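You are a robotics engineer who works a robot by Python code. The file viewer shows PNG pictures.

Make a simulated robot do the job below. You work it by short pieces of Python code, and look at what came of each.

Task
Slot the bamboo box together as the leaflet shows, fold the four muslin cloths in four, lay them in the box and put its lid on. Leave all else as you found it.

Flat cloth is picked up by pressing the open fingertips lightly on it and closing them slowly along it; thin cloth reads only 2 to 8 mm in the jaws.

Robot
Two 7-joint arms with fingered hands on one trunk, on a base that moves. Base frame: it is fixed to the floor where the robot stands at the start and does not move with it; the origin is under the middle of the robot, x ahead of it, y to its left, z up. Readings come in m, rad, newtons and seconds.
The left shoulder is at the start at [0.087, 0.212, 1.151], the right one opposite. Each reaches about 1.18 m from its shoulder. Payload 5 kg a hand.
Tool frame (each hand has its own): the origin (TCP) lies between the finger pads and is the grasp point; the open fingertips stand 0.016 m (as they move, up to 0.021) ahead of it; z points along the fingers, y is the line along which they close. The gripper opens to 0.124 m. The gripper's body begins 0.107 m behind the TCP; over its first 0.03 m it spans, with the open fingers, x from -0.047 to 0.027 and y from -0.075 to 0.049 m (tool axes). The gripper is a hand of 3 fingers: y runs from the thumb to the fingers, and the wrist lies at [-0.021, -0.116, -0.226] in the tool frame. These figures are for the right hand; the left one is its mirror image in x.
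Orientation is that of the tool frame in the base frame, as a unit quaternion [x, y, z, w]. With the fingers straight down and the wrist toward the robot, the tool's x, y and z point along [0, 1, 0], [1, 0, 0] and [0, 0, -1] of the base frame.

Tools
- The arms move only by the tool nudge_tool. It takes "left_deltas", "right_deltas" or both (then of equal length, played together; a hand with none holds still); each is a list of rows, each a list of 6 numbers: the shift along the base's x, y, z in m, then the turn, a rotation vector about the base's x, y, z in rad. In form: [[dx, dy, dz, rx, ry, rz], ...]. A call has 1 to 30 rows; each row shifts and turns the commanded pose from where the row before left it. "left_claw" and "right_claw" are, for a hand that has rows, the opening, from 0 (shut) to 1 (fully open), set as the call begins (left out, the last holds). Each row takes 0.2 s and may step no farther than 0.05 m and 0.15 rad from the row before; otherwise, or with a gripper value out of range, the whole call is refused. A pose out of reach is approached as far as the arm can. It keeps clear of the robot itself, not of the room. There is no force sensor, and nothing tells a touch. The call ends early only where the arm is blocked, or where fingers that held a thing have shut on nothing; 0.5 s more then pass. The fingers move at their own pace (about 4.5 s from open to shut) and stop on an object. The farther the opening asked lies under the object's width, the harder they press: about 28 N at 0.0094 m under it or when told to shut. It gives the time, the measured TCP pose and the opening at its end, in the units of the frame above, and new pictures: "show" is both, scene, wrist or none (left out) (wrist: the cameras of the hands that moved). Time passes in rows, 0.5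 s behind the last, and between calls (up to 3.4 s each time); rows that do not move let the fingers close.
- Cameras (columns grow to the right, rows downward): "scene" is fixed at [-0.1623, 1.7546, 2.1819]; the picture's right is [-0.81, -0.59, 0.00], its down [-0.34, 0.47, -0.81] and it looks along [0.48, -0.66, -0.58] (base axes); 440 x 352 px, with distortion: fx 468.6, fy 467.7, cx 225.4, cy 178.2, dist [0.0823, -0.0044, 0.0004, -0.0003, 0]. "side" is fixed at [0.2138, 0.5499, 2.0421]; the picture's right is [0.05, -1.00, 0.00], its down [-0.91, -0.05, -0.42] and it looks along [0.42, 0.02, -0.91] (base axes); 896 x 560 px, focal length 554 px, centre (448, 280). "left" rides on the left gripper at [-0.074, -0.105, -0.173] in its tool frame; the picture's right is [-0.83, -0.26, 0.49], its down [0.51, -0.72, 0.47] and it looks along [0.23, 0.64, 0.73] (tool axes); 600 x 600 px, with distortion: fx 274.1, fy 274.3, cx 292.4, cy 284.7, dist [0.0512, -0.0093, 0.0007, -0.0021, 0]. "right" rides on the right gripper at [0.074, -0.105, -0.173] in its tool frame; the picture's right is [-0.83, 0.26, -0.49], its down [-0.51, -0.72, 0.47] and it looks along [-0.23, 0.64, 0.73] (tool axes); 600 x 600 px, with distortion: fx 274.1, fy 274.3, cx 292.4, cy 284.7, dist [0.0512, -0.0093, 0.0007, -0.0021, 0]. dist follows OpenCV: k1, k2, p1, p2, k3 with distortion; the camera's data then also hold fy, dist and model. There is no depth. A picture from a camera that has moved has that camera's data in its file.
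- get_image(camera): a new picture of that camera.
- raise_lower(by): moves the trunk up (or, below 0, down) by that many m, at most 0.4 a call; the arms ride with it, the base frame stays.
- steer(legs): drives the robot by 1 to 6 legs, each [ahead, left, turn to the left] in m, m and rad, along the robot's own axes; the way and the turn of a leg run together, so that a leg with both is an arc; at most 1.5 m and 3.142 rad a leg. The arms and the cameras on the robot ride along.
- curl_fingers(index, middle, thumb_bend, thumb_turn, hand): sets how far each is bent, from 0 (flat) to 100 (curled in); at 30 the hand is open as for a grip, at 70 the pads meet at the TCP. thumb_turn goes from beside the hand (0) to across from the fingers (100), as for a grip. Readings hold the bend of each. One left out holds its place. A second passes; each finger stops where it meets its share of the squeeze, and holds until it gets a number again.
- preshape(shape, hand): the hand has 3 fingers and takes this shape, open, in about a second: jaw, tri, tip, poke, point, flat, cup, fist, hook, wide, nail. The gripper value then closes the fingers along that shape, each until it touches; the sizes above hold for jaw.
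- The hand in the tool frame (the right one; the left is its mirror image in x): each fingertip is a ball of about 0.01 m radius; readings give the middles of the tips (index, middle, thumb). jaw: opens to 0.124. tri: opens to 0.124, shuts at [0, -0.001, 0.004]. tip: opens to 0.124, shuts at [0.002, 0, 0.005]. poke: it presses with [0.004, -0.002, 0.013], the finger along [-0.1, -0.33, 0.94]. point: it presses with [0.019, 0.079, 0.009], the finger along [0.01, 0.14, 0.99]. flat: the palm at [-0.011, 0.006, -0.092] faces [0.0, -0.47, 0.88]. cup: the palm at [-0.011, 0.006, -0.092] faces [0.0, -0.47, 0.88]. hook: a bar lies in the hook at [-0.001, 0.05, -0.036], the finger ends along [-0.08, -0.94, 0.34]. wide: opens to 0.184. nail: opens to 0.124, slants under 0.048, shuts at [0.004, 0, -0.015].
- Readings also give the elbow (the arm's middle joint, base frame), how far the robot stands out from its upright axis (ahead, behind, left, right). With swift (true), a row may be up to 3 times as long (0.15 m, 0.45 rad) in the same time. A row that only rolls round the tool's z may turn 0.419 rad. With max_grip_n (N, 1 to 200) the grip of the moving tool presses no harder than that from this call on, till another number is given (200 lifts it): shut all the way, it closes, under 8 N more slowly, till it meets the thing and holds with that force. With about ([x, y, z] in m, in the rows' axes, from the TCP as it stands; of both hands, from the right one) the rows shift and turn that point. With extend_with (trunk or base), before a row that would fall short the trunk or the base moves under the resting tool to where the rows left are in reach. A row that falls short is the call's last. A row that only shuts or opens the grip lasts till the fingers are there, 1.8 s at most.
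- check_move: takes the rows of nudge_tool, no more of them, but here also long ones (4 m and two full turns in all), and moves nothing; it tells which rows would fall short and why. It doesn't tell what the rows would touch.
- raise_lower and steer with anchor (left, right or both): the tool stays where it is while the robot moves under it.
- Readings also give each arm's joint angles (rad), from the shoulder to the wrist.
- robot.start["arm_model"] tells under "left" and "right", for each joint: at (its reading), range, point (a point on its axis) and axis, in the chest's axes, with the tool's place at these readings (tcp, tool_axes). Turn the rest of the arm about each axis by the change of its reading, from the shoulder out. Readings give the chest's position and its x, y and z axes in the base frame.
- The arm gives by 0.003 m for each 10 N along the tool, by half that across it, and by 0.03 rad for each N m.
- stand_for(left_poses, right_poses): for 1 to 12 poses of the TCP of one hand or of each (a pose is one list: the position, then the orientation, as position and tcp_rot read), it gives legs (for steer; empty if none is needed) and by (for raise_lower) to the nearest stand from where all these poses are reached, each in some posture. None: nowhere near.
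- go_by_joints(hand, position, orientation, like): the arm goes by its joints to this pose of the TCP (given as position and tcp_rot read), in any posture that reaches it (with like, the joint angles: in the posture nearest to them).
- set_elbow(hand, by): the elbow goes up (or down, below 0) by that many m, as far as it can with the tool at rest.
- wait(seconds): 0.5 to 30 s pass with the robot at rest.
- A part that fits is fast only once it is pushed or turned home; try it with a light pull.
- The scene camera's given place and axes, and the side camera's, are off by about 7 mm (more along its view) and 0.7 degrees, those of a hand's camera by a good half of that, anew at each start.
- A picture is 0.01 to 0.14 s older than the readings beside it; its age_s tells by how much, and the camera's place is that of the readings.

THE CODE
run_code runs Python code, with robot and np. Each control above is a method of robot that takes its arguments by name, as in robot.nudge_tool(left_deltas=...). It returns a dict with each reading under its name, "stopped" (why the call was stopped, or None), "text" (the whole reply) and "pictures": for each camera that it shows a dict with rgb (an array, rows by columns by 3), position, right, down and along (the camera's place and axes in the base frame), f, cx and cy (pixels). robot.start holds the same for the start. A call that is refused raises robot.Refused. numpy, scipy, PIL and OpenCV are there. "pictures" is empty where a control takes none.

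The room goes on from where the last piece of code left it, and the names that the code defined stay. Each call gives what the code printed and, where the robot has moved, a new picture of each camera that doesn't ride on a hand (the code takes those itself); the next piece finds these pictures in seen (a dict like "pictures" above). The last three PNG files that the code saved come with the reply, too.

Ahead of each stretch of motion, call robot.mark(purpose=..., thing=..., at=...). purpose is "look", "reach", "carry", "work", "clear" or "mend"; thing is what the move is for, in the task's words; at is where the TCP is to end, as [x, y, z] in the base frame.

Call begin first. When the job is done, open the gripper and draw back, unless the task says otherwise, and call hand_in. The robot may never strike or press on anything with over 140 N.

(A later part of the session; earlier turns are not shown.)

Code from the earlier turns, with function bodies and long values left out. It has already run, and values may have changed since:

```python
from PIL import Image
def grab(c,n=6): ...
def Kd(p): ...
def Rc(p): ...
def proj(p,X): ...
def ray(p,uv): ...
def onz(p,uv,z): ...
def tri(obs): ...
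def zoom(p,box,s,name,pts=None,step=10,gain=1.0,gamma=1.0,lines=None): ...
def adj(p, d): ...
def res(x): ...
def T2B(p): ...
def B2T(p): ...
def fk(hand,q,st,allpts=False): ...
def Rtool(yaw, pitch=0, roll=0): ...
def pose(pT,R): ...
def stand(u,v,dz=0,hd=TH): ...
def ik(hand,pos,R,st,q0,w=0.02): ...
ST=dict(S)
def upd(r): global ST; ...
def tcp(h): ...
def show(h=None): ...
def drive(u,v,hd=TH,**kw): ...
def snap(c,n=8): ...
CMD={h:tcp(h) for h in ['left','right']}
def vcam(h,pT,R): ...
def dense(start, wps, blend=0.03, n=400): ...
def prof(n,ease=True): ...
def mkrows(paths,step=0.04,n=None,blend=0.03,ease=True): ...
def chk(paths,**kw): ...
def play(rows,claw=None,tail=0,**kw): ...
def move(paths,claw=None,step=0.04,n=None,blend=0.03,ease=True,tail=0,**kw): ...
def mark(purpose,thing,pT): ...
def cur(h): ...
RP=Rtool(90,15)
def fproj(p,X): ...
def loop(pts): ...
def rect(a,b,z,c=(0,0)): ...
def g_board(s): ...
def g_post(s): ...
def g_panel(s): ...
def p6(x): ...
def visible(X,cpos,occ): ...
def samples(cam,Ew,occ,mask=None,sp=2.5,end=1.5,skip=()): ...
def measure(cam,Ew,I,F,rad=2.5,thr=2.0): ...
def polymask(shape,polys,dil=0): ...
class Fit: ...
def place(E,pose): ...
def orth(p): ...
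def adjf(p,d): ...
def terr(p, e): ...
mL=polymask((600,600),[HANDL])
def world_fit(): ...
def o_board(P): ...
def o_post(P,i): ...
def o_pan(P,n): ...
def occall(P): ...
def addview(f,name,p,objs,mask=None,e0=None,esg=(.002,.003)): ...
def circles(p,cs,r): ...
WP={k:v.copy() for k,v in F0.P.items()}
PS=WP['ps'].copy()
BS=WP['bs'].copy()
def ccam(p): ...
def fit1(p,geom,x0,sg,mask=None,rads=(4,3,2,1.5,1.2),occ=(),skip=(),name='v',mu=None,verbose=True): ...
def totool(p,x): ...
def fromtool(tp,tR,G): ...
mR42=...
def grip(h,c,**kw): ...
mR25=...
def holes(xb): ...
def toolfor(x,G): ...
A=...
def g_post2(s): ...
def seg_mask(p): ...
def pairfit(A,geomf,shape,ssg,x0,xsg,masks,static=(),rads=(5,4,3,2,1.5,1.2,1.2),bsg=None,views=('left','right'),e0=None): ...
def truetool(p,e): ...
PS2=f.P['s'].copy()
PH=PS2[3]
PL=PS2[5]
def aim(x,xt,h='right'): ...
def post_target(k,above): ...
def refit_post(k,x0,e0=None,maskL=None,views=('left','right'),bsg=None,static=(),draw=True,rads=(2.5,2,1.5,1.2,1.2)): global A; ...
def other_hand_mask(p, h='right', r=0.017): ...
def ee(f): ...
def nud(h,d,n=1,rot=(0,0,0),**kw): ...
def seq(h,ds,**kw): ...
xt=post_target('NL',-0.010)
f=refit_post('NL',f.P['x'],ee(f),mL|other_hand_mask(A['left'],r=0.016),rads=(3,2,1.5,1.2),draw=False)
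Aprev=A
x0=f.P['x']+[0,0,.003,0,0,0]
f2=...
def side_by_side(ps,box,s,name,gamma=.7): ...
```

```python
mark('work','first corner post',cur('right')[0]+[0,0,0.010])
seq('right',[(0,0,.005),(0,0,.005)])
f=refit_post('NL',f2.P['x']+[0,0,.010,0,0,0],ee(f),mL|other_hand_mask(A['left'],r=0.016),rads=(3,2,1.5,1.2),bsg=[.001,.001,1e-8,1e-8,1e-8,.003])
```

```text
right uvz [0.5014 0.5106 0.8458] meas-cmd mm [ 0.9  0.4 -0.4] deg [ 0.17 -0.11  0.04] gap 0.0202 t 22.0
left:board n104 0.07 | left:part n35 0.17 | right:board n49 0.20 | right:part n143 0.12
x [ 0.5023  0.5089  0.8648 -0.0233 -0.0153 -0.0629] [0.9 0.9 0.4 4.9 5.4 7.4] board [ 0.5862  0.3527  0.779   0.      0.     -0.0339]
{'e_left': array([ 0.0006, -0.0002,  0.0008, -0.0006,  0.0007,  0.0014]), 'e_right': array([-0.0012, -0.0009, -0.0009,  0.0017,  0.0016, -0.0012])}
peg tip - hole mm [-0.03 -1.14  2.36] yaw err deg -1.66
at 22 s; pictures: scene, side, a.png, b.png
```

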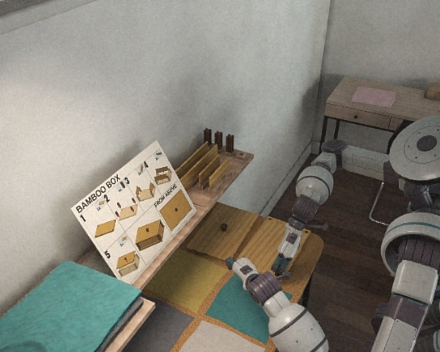

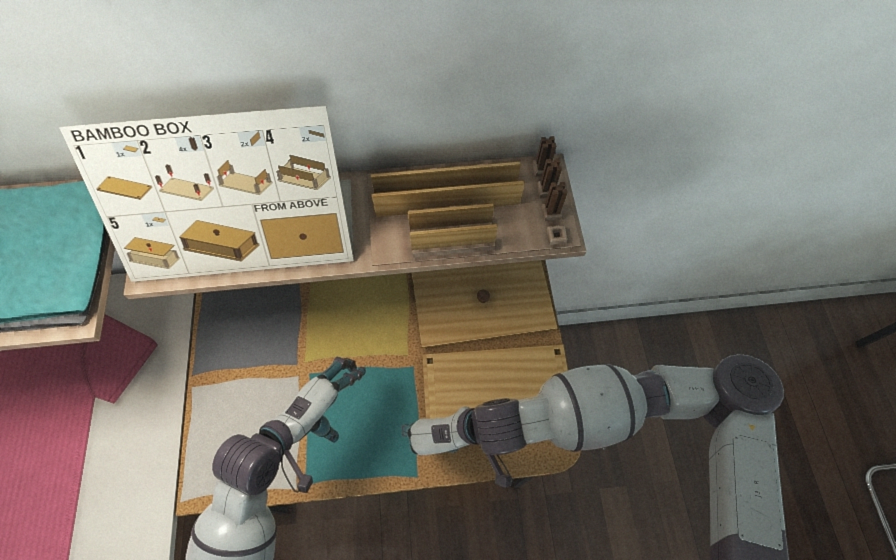

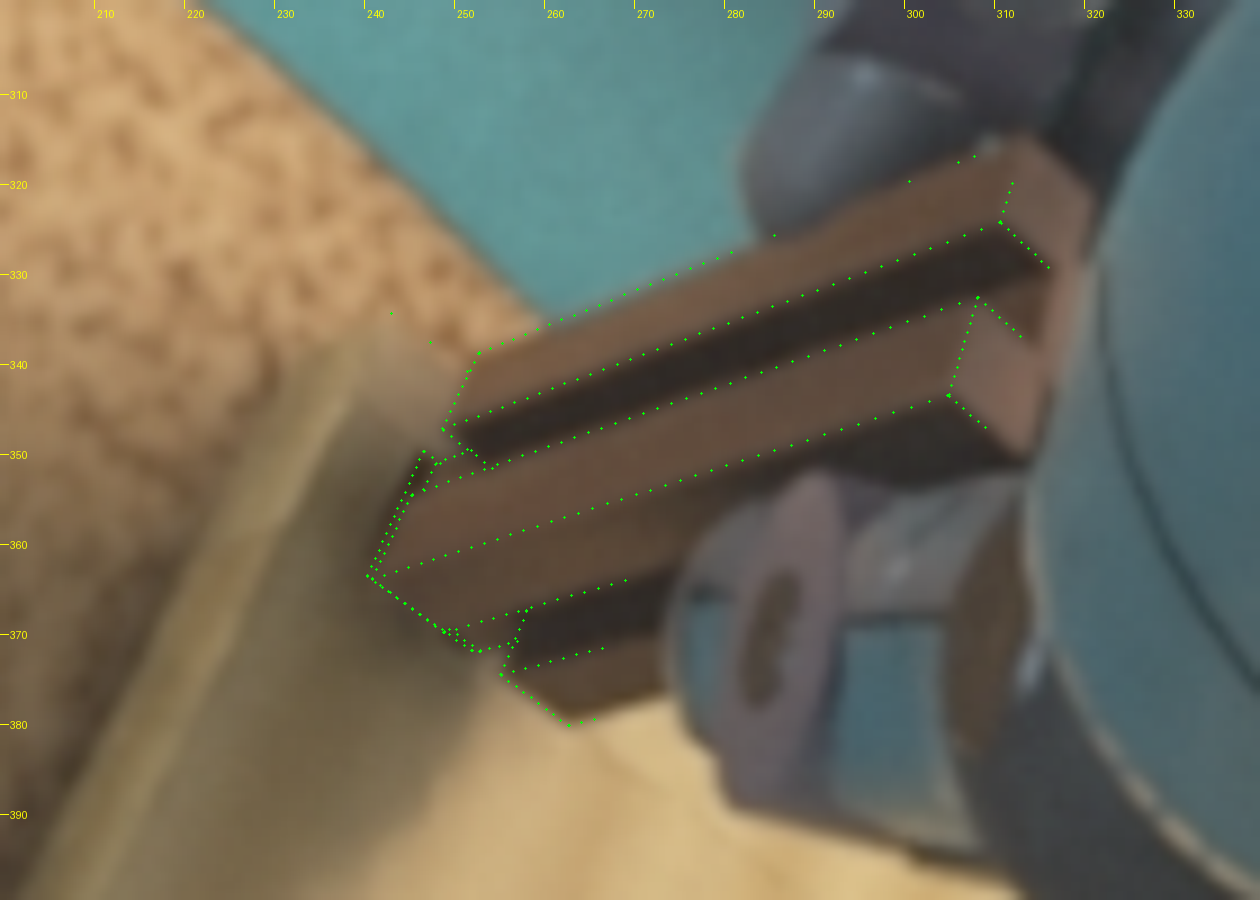

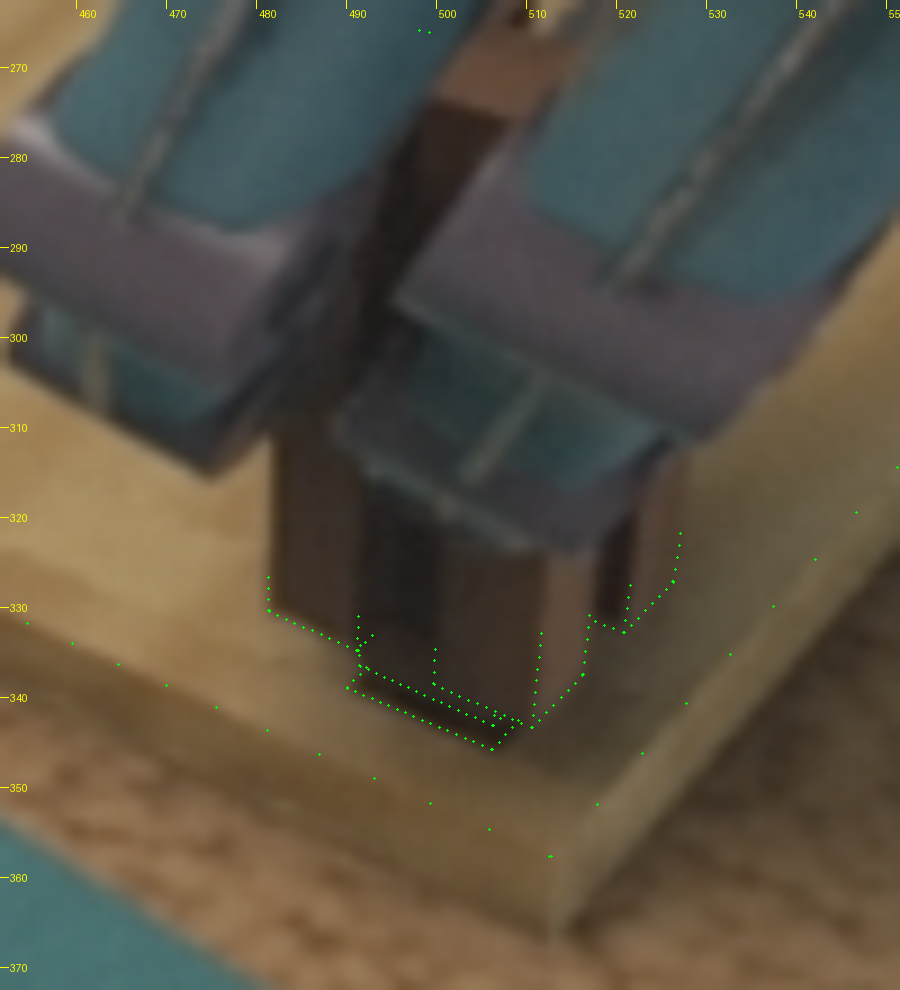

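```python
WP['board']=f.P['board'].copy(); HO=holes(WP['board'])
xt=post_target('NL',0.001); xt[3:5]=f.P['x'][3:5]*0.15
t,R=p6(xt); xt[:2]-= (B2T(t+R@[0,0,-PH-PL])-HO['NL'])[:2]
w=aim(f.P['x'],xt); mark('work','first corner post',w[0]-[0,0,.0115])
rows=mkrows({'right':[w]},n=2)
rows['right']=np.r_[rows['right'],np.zeros((1,6)),np.tile([0,0,-.003,0,0,0],(4,1))]
play(rows)
if tcp('right')[0][2]-CMD['right'][0][2]<0.002:
    seq('right',[(0,0,-.004)]*4+[(0,0,-.002)])
f=refit_post('NL',post_target('NL',-PL),ee(f),mL|other_hand_mask(A['left'],r=0.016),rads=(3,2,1.5,1.2),bsg=[.001,.001,1e-8,1e-8,1e-8,.003])
print(ST['right_fingertips'])
```

```text
right uvz [0.5021 0.5104 0.8329] meas-cmd mm [ 0.8  0.4 -0.1] deg [-0.16  0.12 -0.23] gap 0.0202 t 23.9
right uvz [0.5011 0.5102 0.828 ] meas-cmd mm [-0.1  0.2 13. ] deg [ 0.18 -0.37 -0.42] gap 0.0209 t 25.1
left:board n87 0.07 | left:part n16 0.05 | right:board n43 0.17 | right:part n125 0.14
x [ 0.5031  0.5081  0.8521 -0.0005 -0.0061 -0.0102] [1.  0.9 0.5 6.5 6.8 8.5] board [ 0.5864  0.3528  0.779   0.      0.     -0.0334]
{'e_left': array([ 0.0005, -0.0002,  0.0008, -0.0008, -0.0002,  0.0007]), 'e_right': array([-0.0012, -0.0005, -0.0009,  0.0013,  0.0017, -0.0025])}
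peg tip - hole mm [ -0.14  -0.01 -10.38] yaw err deg 1.33
[[0.0075, 0.0183, 0.0036], [-0.0153, 0.0189, 0.0039], [-0.0033, -0.021, 0.0028]]
at 25 s; pictures: scene, side, a.png, b.png
```

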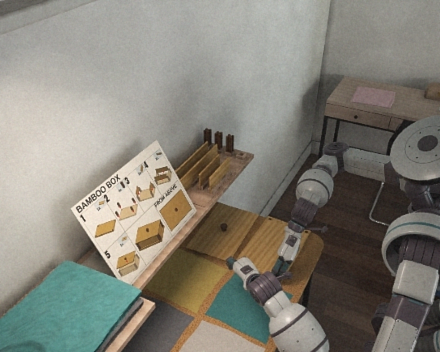

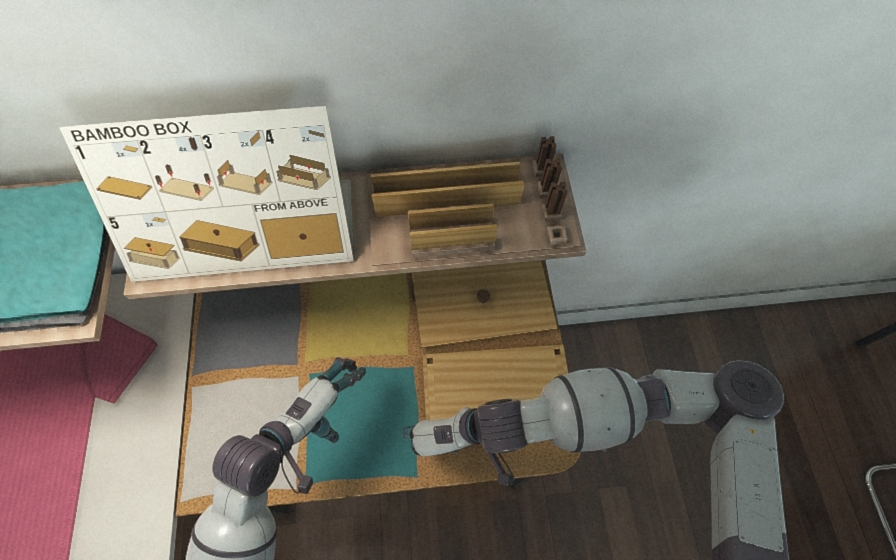

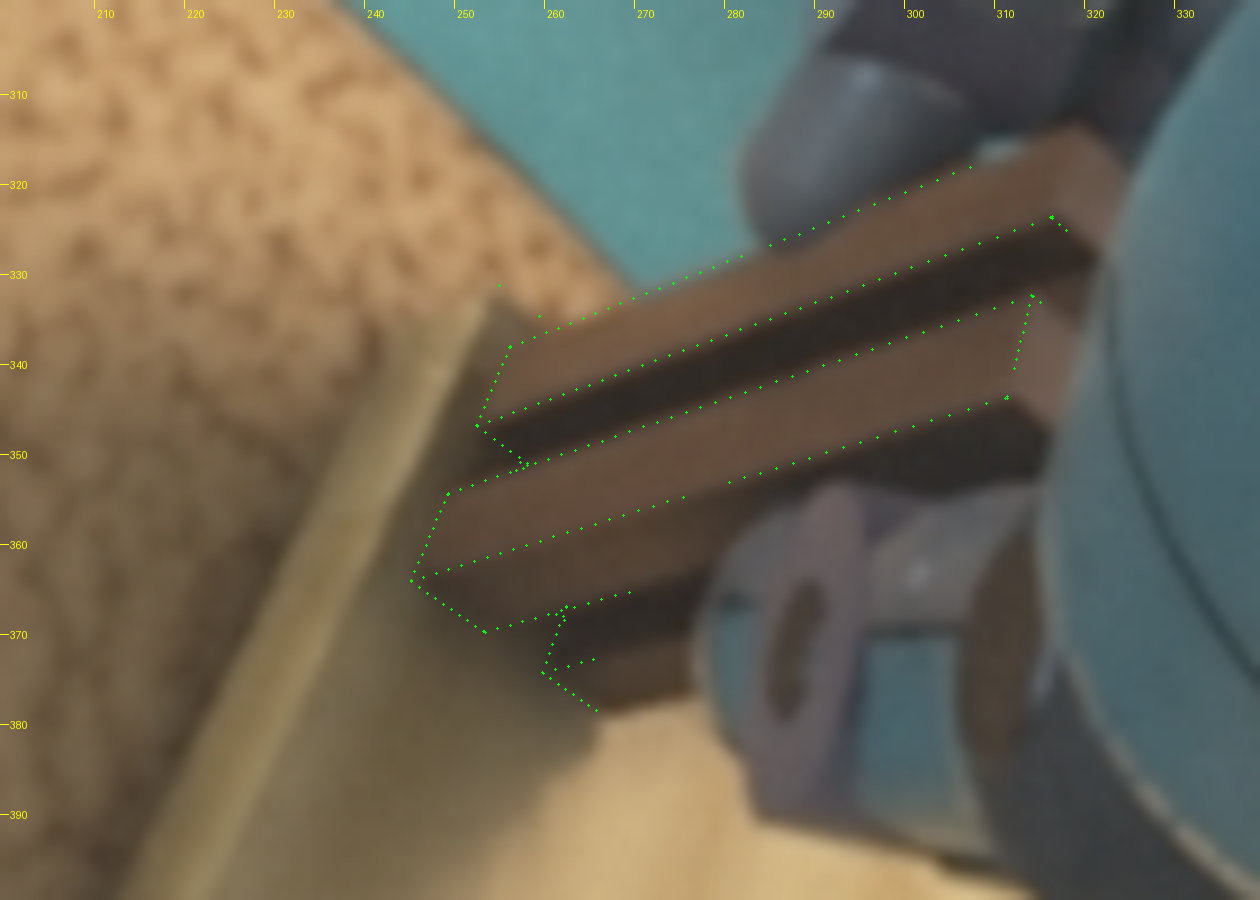

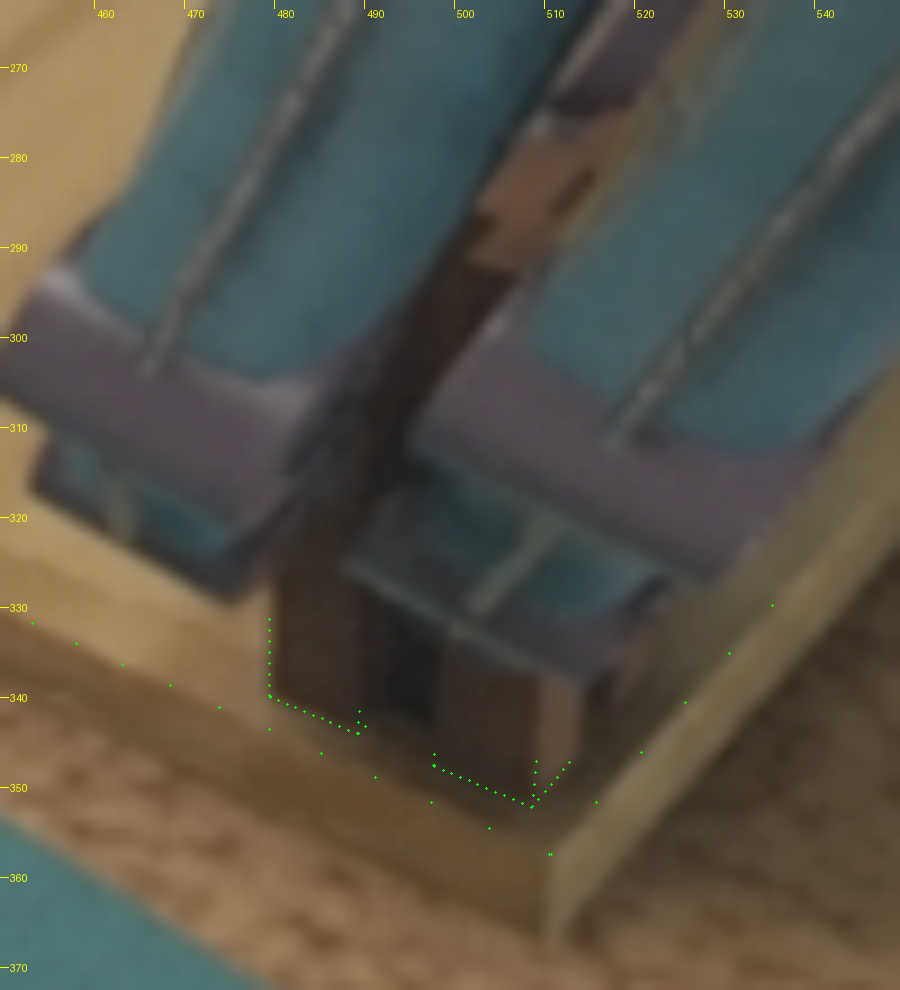

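```python
seq('right',[(0,0,-.004)])
give=tcp('right')[0][2]-CMD['right'][0][2]+0.0005
Aprev=A
seq('right',[(0,0,give/3)]*3+[(0,0,.002),(0,0,.002)])
f2=refit_post('NL',f.P['x']+[0,0,.002,0,0,0],ee(f),mL|other_hand_mask(A['left'],r=0.016),rads=(4,3,2,1.5,1.2),bsg=[.001,.001,.003,.01,.01,.003],draw=False)
side_by_side([Aprev['left'],A['left']],(460,290,550,380),8,'a.png')
```

```text
right uvz [0.5014 0.5102 0.8221] meas-cmd mm [ 0.2  0.2 11.1] deg [ 0.06 -0.37 -0.43] gap 0.0205 t 25.6
right uvz [0.5016 0.51   0.8259] meas-cmd mm [ 0.3 -0.  -0.7] deg [-0.16  0.12 -0.23] gap 0.0196 t 26.9
left:board n100 0.08 | left:part n2 0.38 | right:board n27 0.15 | right:part n114 0.13
x [ 0.5033  0.5083  0.8539  0.0022 -0.0069 -0.0056] [ 1.3  1.2  1.6 10.5  9.7 11.8] board [ 0.5862  0.3527  0.7792  0.0011 -0.0014 -0.0332]
{'e_left': array([ 0.0003, -0.0002,  0.0007, -0.0007, -0.0013,  0.0008]), 'e_right': array([-0.0009, -0.0006, -0.0006, -0.    ,  0.0016, -0.002 ])}
peg tip - hole mm [ 0.4   0.44 -8.78] yaw err deg 1.58
at 27 s; pictures: scene, side, a.png
```

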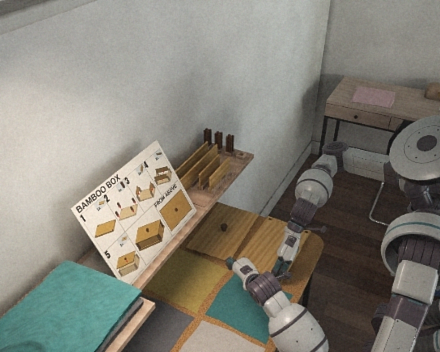

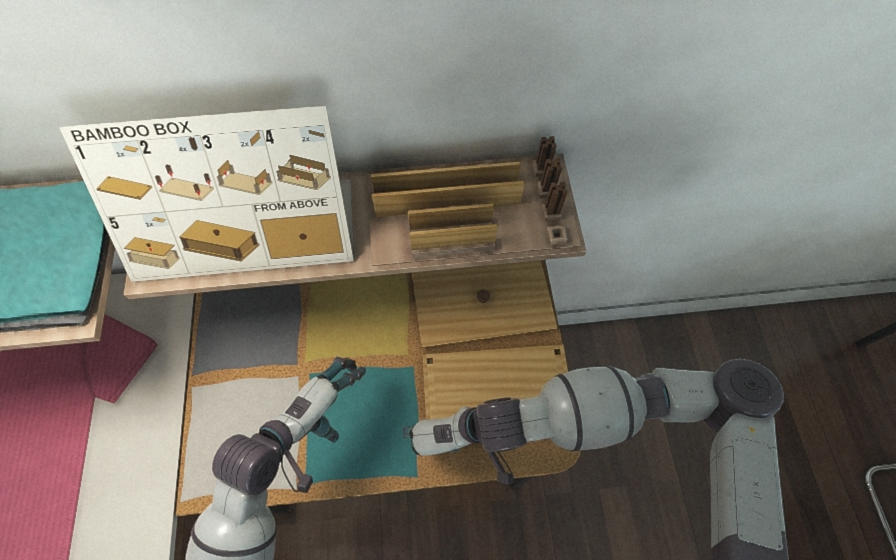

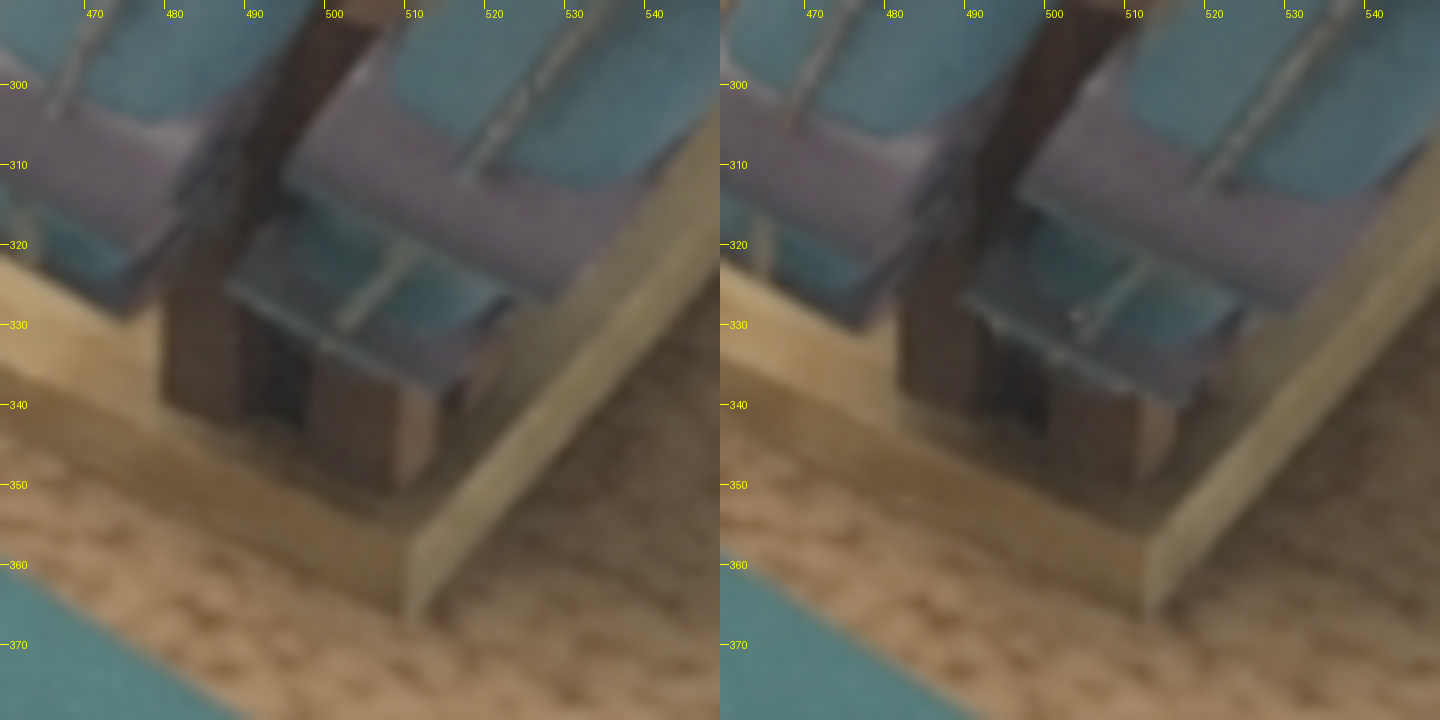

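```python
mark('work','first corner post',cur('right')[0]-[0,0,.004])
seq('right',[(0,0,-.002,0,0,-.012),(0,0,-.002,0,0,-.012)])
mark('clear','first corner post',cur('right')[0]+[0,0,.07])
grip('right',0.046/0.124)
p0,R0=cur('right')
pre=np.array([0.858-0.001,0.2316,1.215])
paths={'right':[(p0+[0,0,0.10],R0),((0.66,0.30,1.20),RP),((0.76,0.24,1.245),RP),(pre+[-.01,0,.02],RP),(pre,RP)]}
r=chk(paths)
```

```text
right uvz [0.5019 0.5101 0.8236] meas-cmd mm [0.7 0.1 1. ] deg [ 0.01  0.14 -0.22] gap 0.0196 t 27.7
right uvz [0.5021 0.5099 0.8225] meas-cmd mm [ 0.8 -0.1 -0.1] deg [-0.1   0.15 -0.24] gap 0.0455 t 29.2
20 rows; every row is in reach
right fingertips at the last pose, as now bent (base frame): [[0.798, 0.397, 1.208], [0.82, 0.401, 1.214], [0.816, 0.332, 1.211]]
at 29 s; pictures: scene, side
```

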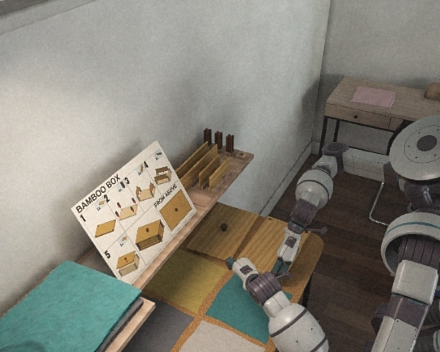

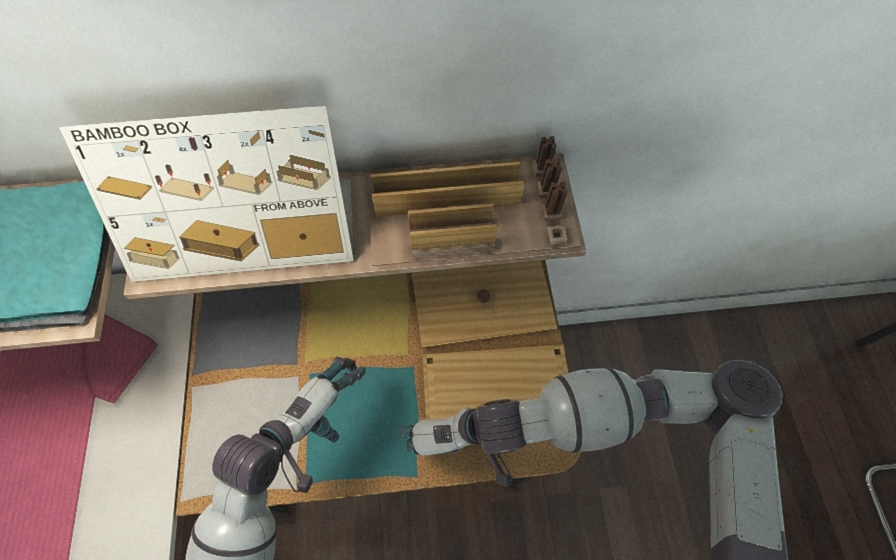

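```python
def go_post(i,via):
    g=np.array([WP[f'p{i}'][0]-0.0035,0.2310,1.170])
    p0,R0=cur('right')
    paths={'right':[(p0+[0,0,0.085],R0)]+via+[((g[0]-0.045,0.231,1.195),RP),(g,RP)]}
    r=robot.check_move(right_deltas=mkrows(paths,blend=0.04)['right'].tolist())
    assert 'every row' in r['text'],r['text']
    mark('reach',f'corner post {i}',g); move(paths,claw={'right':0.043/0.124},blend=0.04)
    p=snap('right')
    f=fit1(p,g_post(PS),[WP[f'p{i}'][0],0.2307,1.187,0,0,0],[.003,.003,.0015,.005,.005,.01],mR42)
    G=totool(p,f.P['x']); print(f.P['x'],'post axis at tip height, tool frame',G[0]+G[1]@[0,0,-0.022])
    f.draw('v',(200,270,380,430),5,'a.png'); return f,G
f,G=go_post(2,[((0.66,0.27,1.16),RP)])
pl=snap('left'); zoom(pl,(440,230,570,380),7,'b.png',gamma=.7)
```

```text
right uvz [0.8592 0.2301 1.1693] meas-cmd mm [ 0.8 -0.9 -0.7] deg [ 0.2   0.23 -0.04] gap 0.0434 t 33.5
v n139 0.11
[ 0.8621  0.2307  1.1873 -0.0031 -0.0031 -0.0055] post axis at tip height, tool frame [-0.0018  0.0006  0.0047]
at 33 s; pictures: scene, side, a.png, b.png
```

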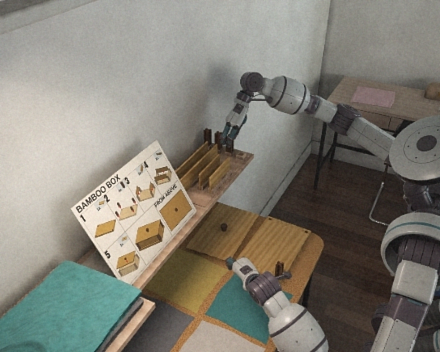

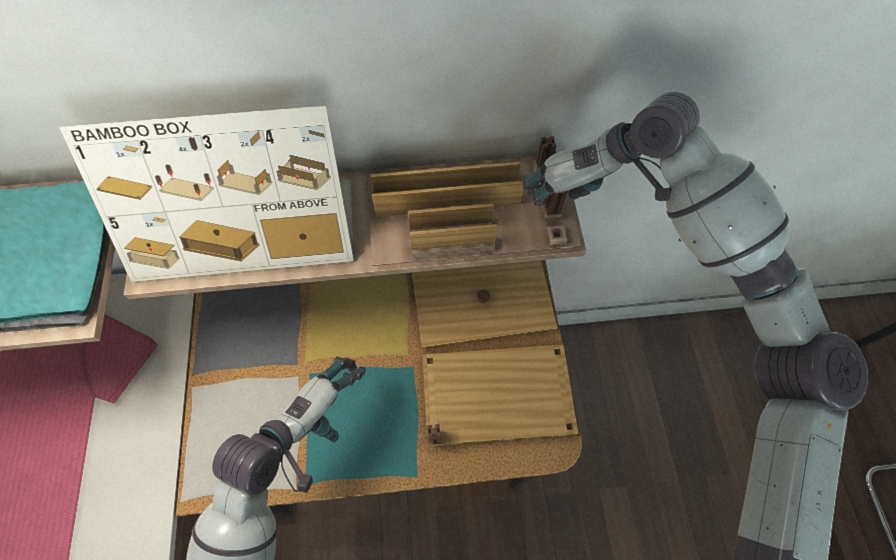

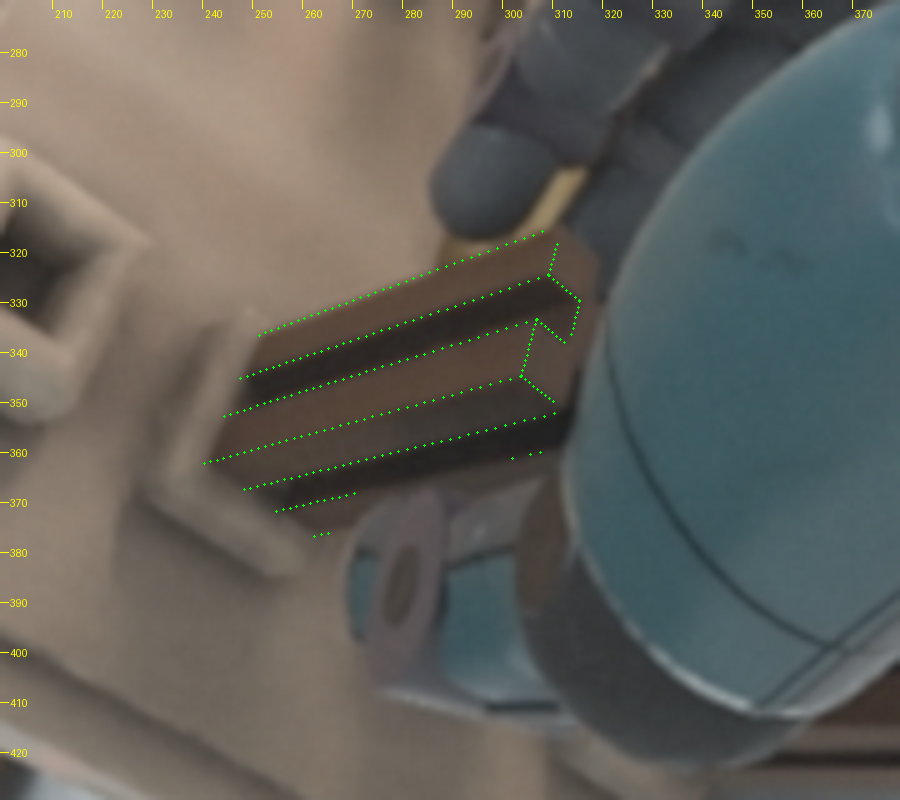

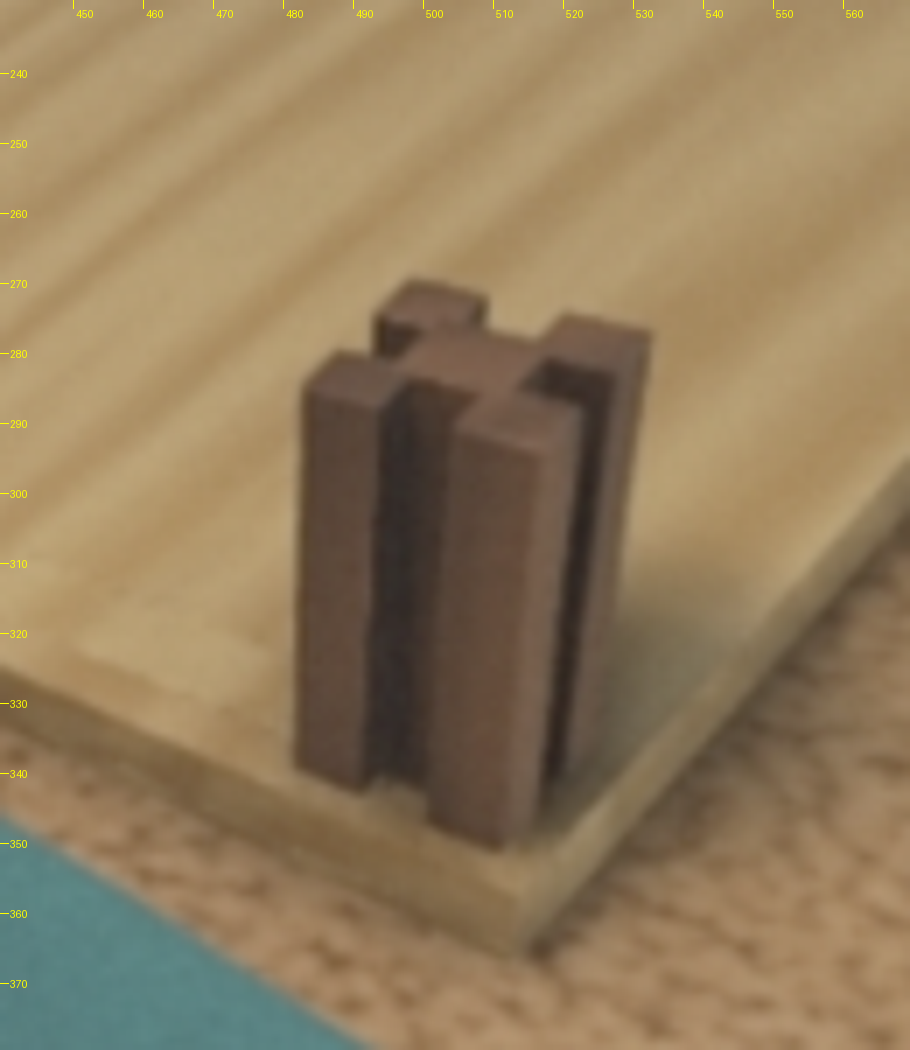

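```python
def take_post(i,k,G,f,e_guess=(-.0012,-.001,-.001)):
    c=G[0]+G[1]@[0,0,-0.022]
    d=B2T(CMD['right'][1]@np.array([c[0]+0.0028,c[1]+0.0005,0])); d[2]=0
    if np.linalg.norm(d)>0.0008: play({'right':np.array([np.r_[T2B(d),0,0,0],np.zeros(6)])},claw={'right':0.036/0.124})
    grip('right',0.0)
    p=snap('right')
    f=fit1(p,g_post(PS),f.P['x'],[.002,.002,.001,.02,.02,.05],mR25); G=totool(p,f.P['x']); print('gripped',f.P['x'])
    assert 0.017<ST['right_finger_gap']<0.027
    xt=post_target(k,0.010); hov=toolfor(xt,G); hov=(hov[0]-np.array(e_guess)-[.0005,0,-.0007],hov[1])
    p0,R0=cur('right')
    paths={'right':[(p0+[-0.005,0,0.045],R0),((0.70,0.231+(hov[0][1]-0.231)*.25,1.21),R0),((min(hov[0][0],0.64),hov[0][1]*.8+.231*.2,1.02),hov[1]),(hov[0]+[0,0,0.05],hov[1]),hov]}
    r=robot.check_move(right_deltas=mkrows(paths,blend=0.04)['right'].tolist())
    assert 'every row' in r['text'],r['text']
    mark('carry',f'corner post {i}',hov[0])
    up=np.array([[0,0,.005,0,0,0],[0,0,.010,0,0,0],[0,0,.015,0,0,0]])
    keep=CMD['right']; CMD['right']=(keep[0]+[0,0,.03],keep[1]); rows=mkrows(paths,blend=0.04)['right']; CMD['right']=keep
    play({'right':np.r_[up,rows]})
    return xt
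xt=take_post(2,'FL',G,f)
PW=g_post(np.r_[PS2[:3],PH])
def st_post(k):
    sx,sy=dict(FL=(1,1),FR=(1,-1),NL=(-1,1),NR=(-1,-1))[k]; return (np.array([sx*BS[3]/2,sy*BS[4]/2,PH]),np.eye(3),PW)
EL={'left':np.array([.0006,-.0002,.0008,-.0007,.0005,.001]),'right':np.array([-.0012,-.001,-.001,.001,.002,-.001])}
f=refit_post('FL',xt,EL,mL|other_hand_mask(pl,r=0.015),rads=(5,4,3,2,1.5,1.2),static=[st_post('NL')])
```

```text
right uvz [0.8575 0.2318 1.1696] meas-cmd mm [-0.  -0.3 -0.4] deg [ 0.08  0.12 -0.05] gap 0.0355 t 34.3
right uvz [0.8576 0.232  1.1694] meas-cmd mm [ 0.1 -0.1 -0.6] deg [ 0.21  0.11 -0.14] gap 0.0207 t 35.8
v n108 0.08
gripped [ 0.8621  0.2323  1.188  -0.0226 -0.0086  0.0295]
right uvz [0.6761 0.5037 0.8546] meas-cmd mm [ 1.   0.2 -1. ] deg [-0.06  0.28 -0.03] gap 0.0203 t 40.4
left:board n142 0.14 | left:st0 n211 0.21 | left:part n88 0.17 | right:board n39 0.26 | right:st0 n263 0.33 | right:part n131 0.13
x [ 0.6776  0.5021  0.8706  0.0136  0.0197 -0.0714] [0.3 0.3 0.4 3.9 3.9 8.2] board [ 0.5862  0.3527  0.779   0.      0.     -0.0339]
{'e_left': array([ 0.0013, -0.0004, -0.0012, -0.0049, -0.0003, -0.0017]), 'e_right': array([-0.0028,  0.0004, -0.0031,  0.0073,  0.0066,  0.0005])}
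peg tip - hole mm [-3.07  1.24  8.16] yaw err deg -2.15
at 40 s; pictures: scene, side, a.png, b.png
```

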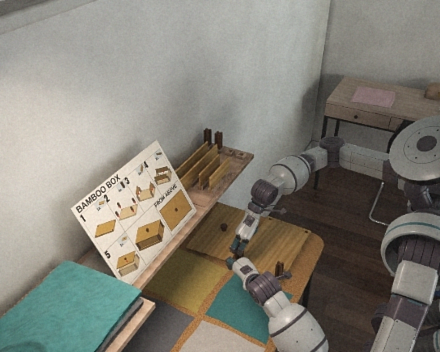

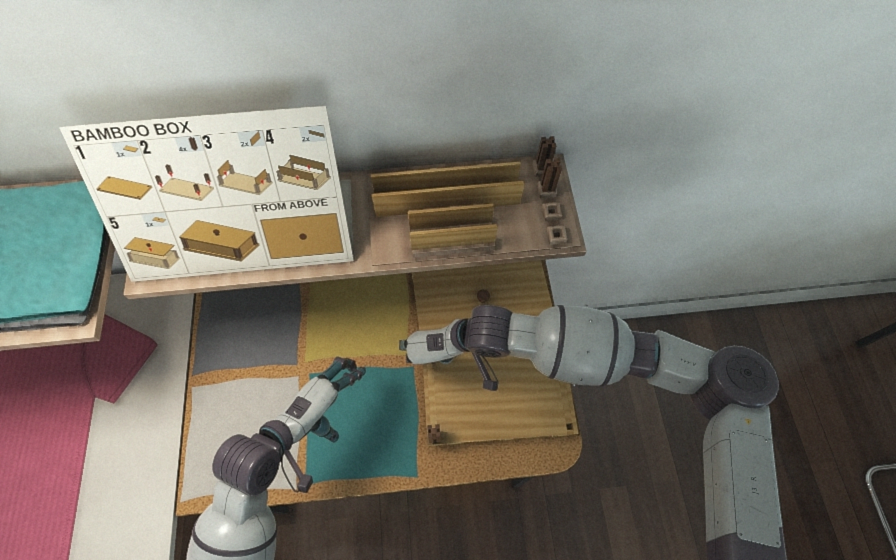

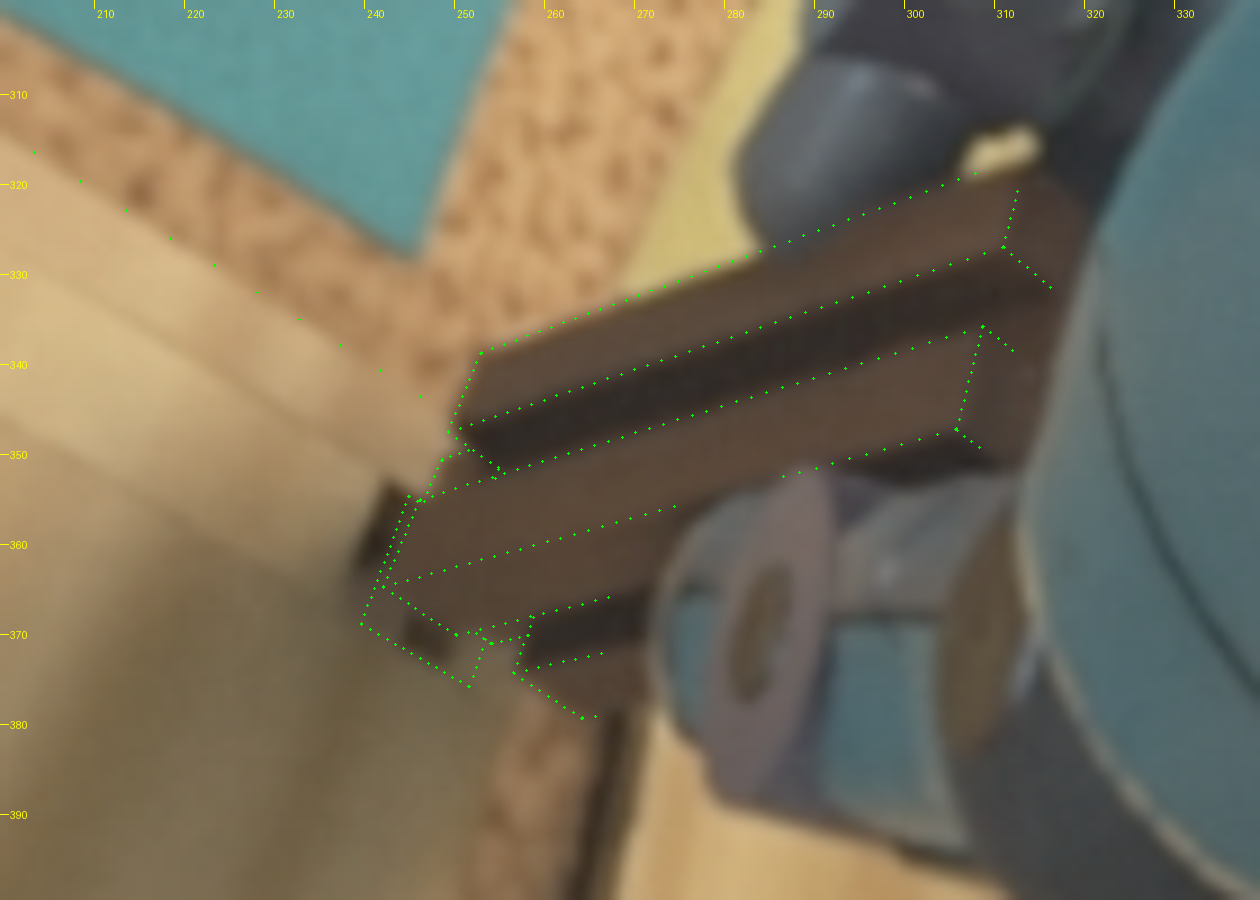

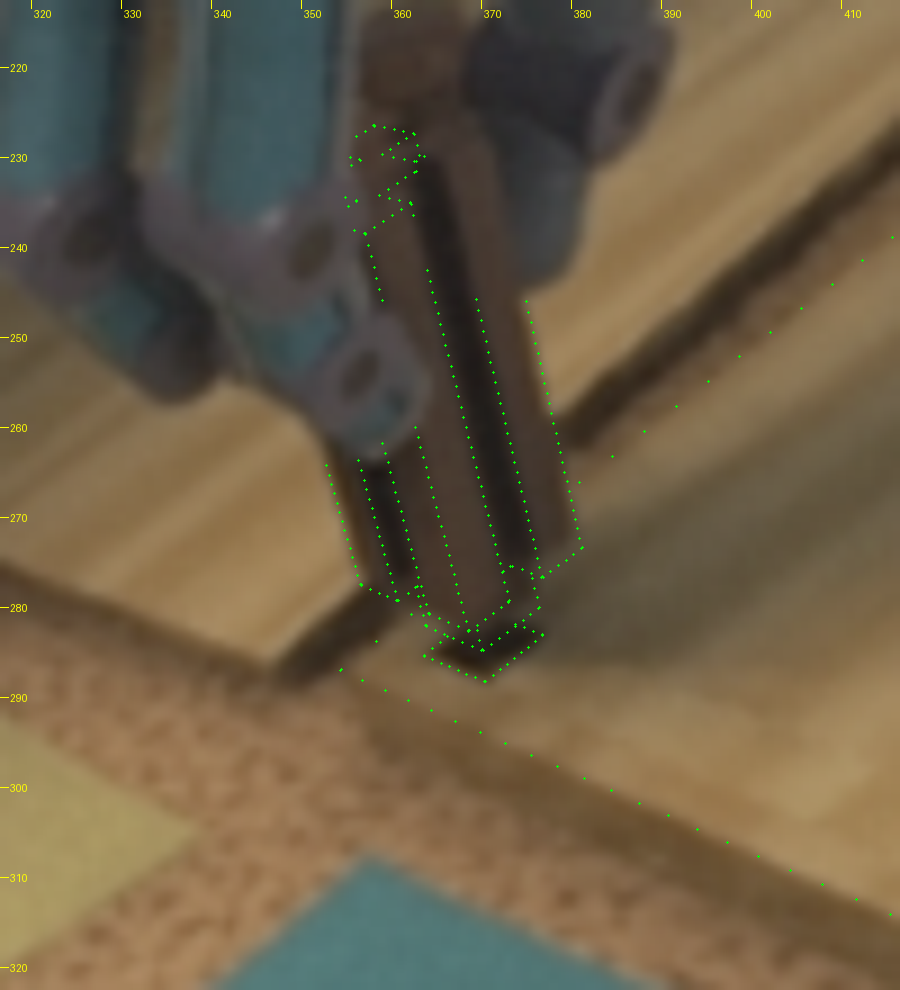

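```python
f=refit_post('FL',f.P['x'],EL,mL|other_hand_mask(pl,r=0.015),rads=(4,3,3,2,1.5,1.2),draw=False)
f.draw('right',(100,220,340,480),5,'a.png'); f.draw('left',(330,220,420,310),10,'b.png'); f.draw('right',(0,0,600,600),2,'c.png')
```

```text
left:board n146 0.12 | left:part n88 0.12 | right:board n48 0.10 | right:part n132 0.12
x [ 0.679   0.5014  0.8731  0.0097  0.015  -0.0786] [0.4 0.4 0.3 4.4 4.4 8.2] board [ 0.5862  0.3527  0.779   0.      0.     -0.0339]
{'e_left': array([ 0.0009,  0.0001,  0.0005, -0.0025,  0.0026, -0.0004]), 'e_right': array([-0.0011, -0.0003, -0.0007,  0.0012,  0.0011, -0.0026])}
peg tip - hole mm [-1.29  0.13 10.66] yaw err deg -2.56
at 40 s; pictures: a.png, b.png, c.png
```

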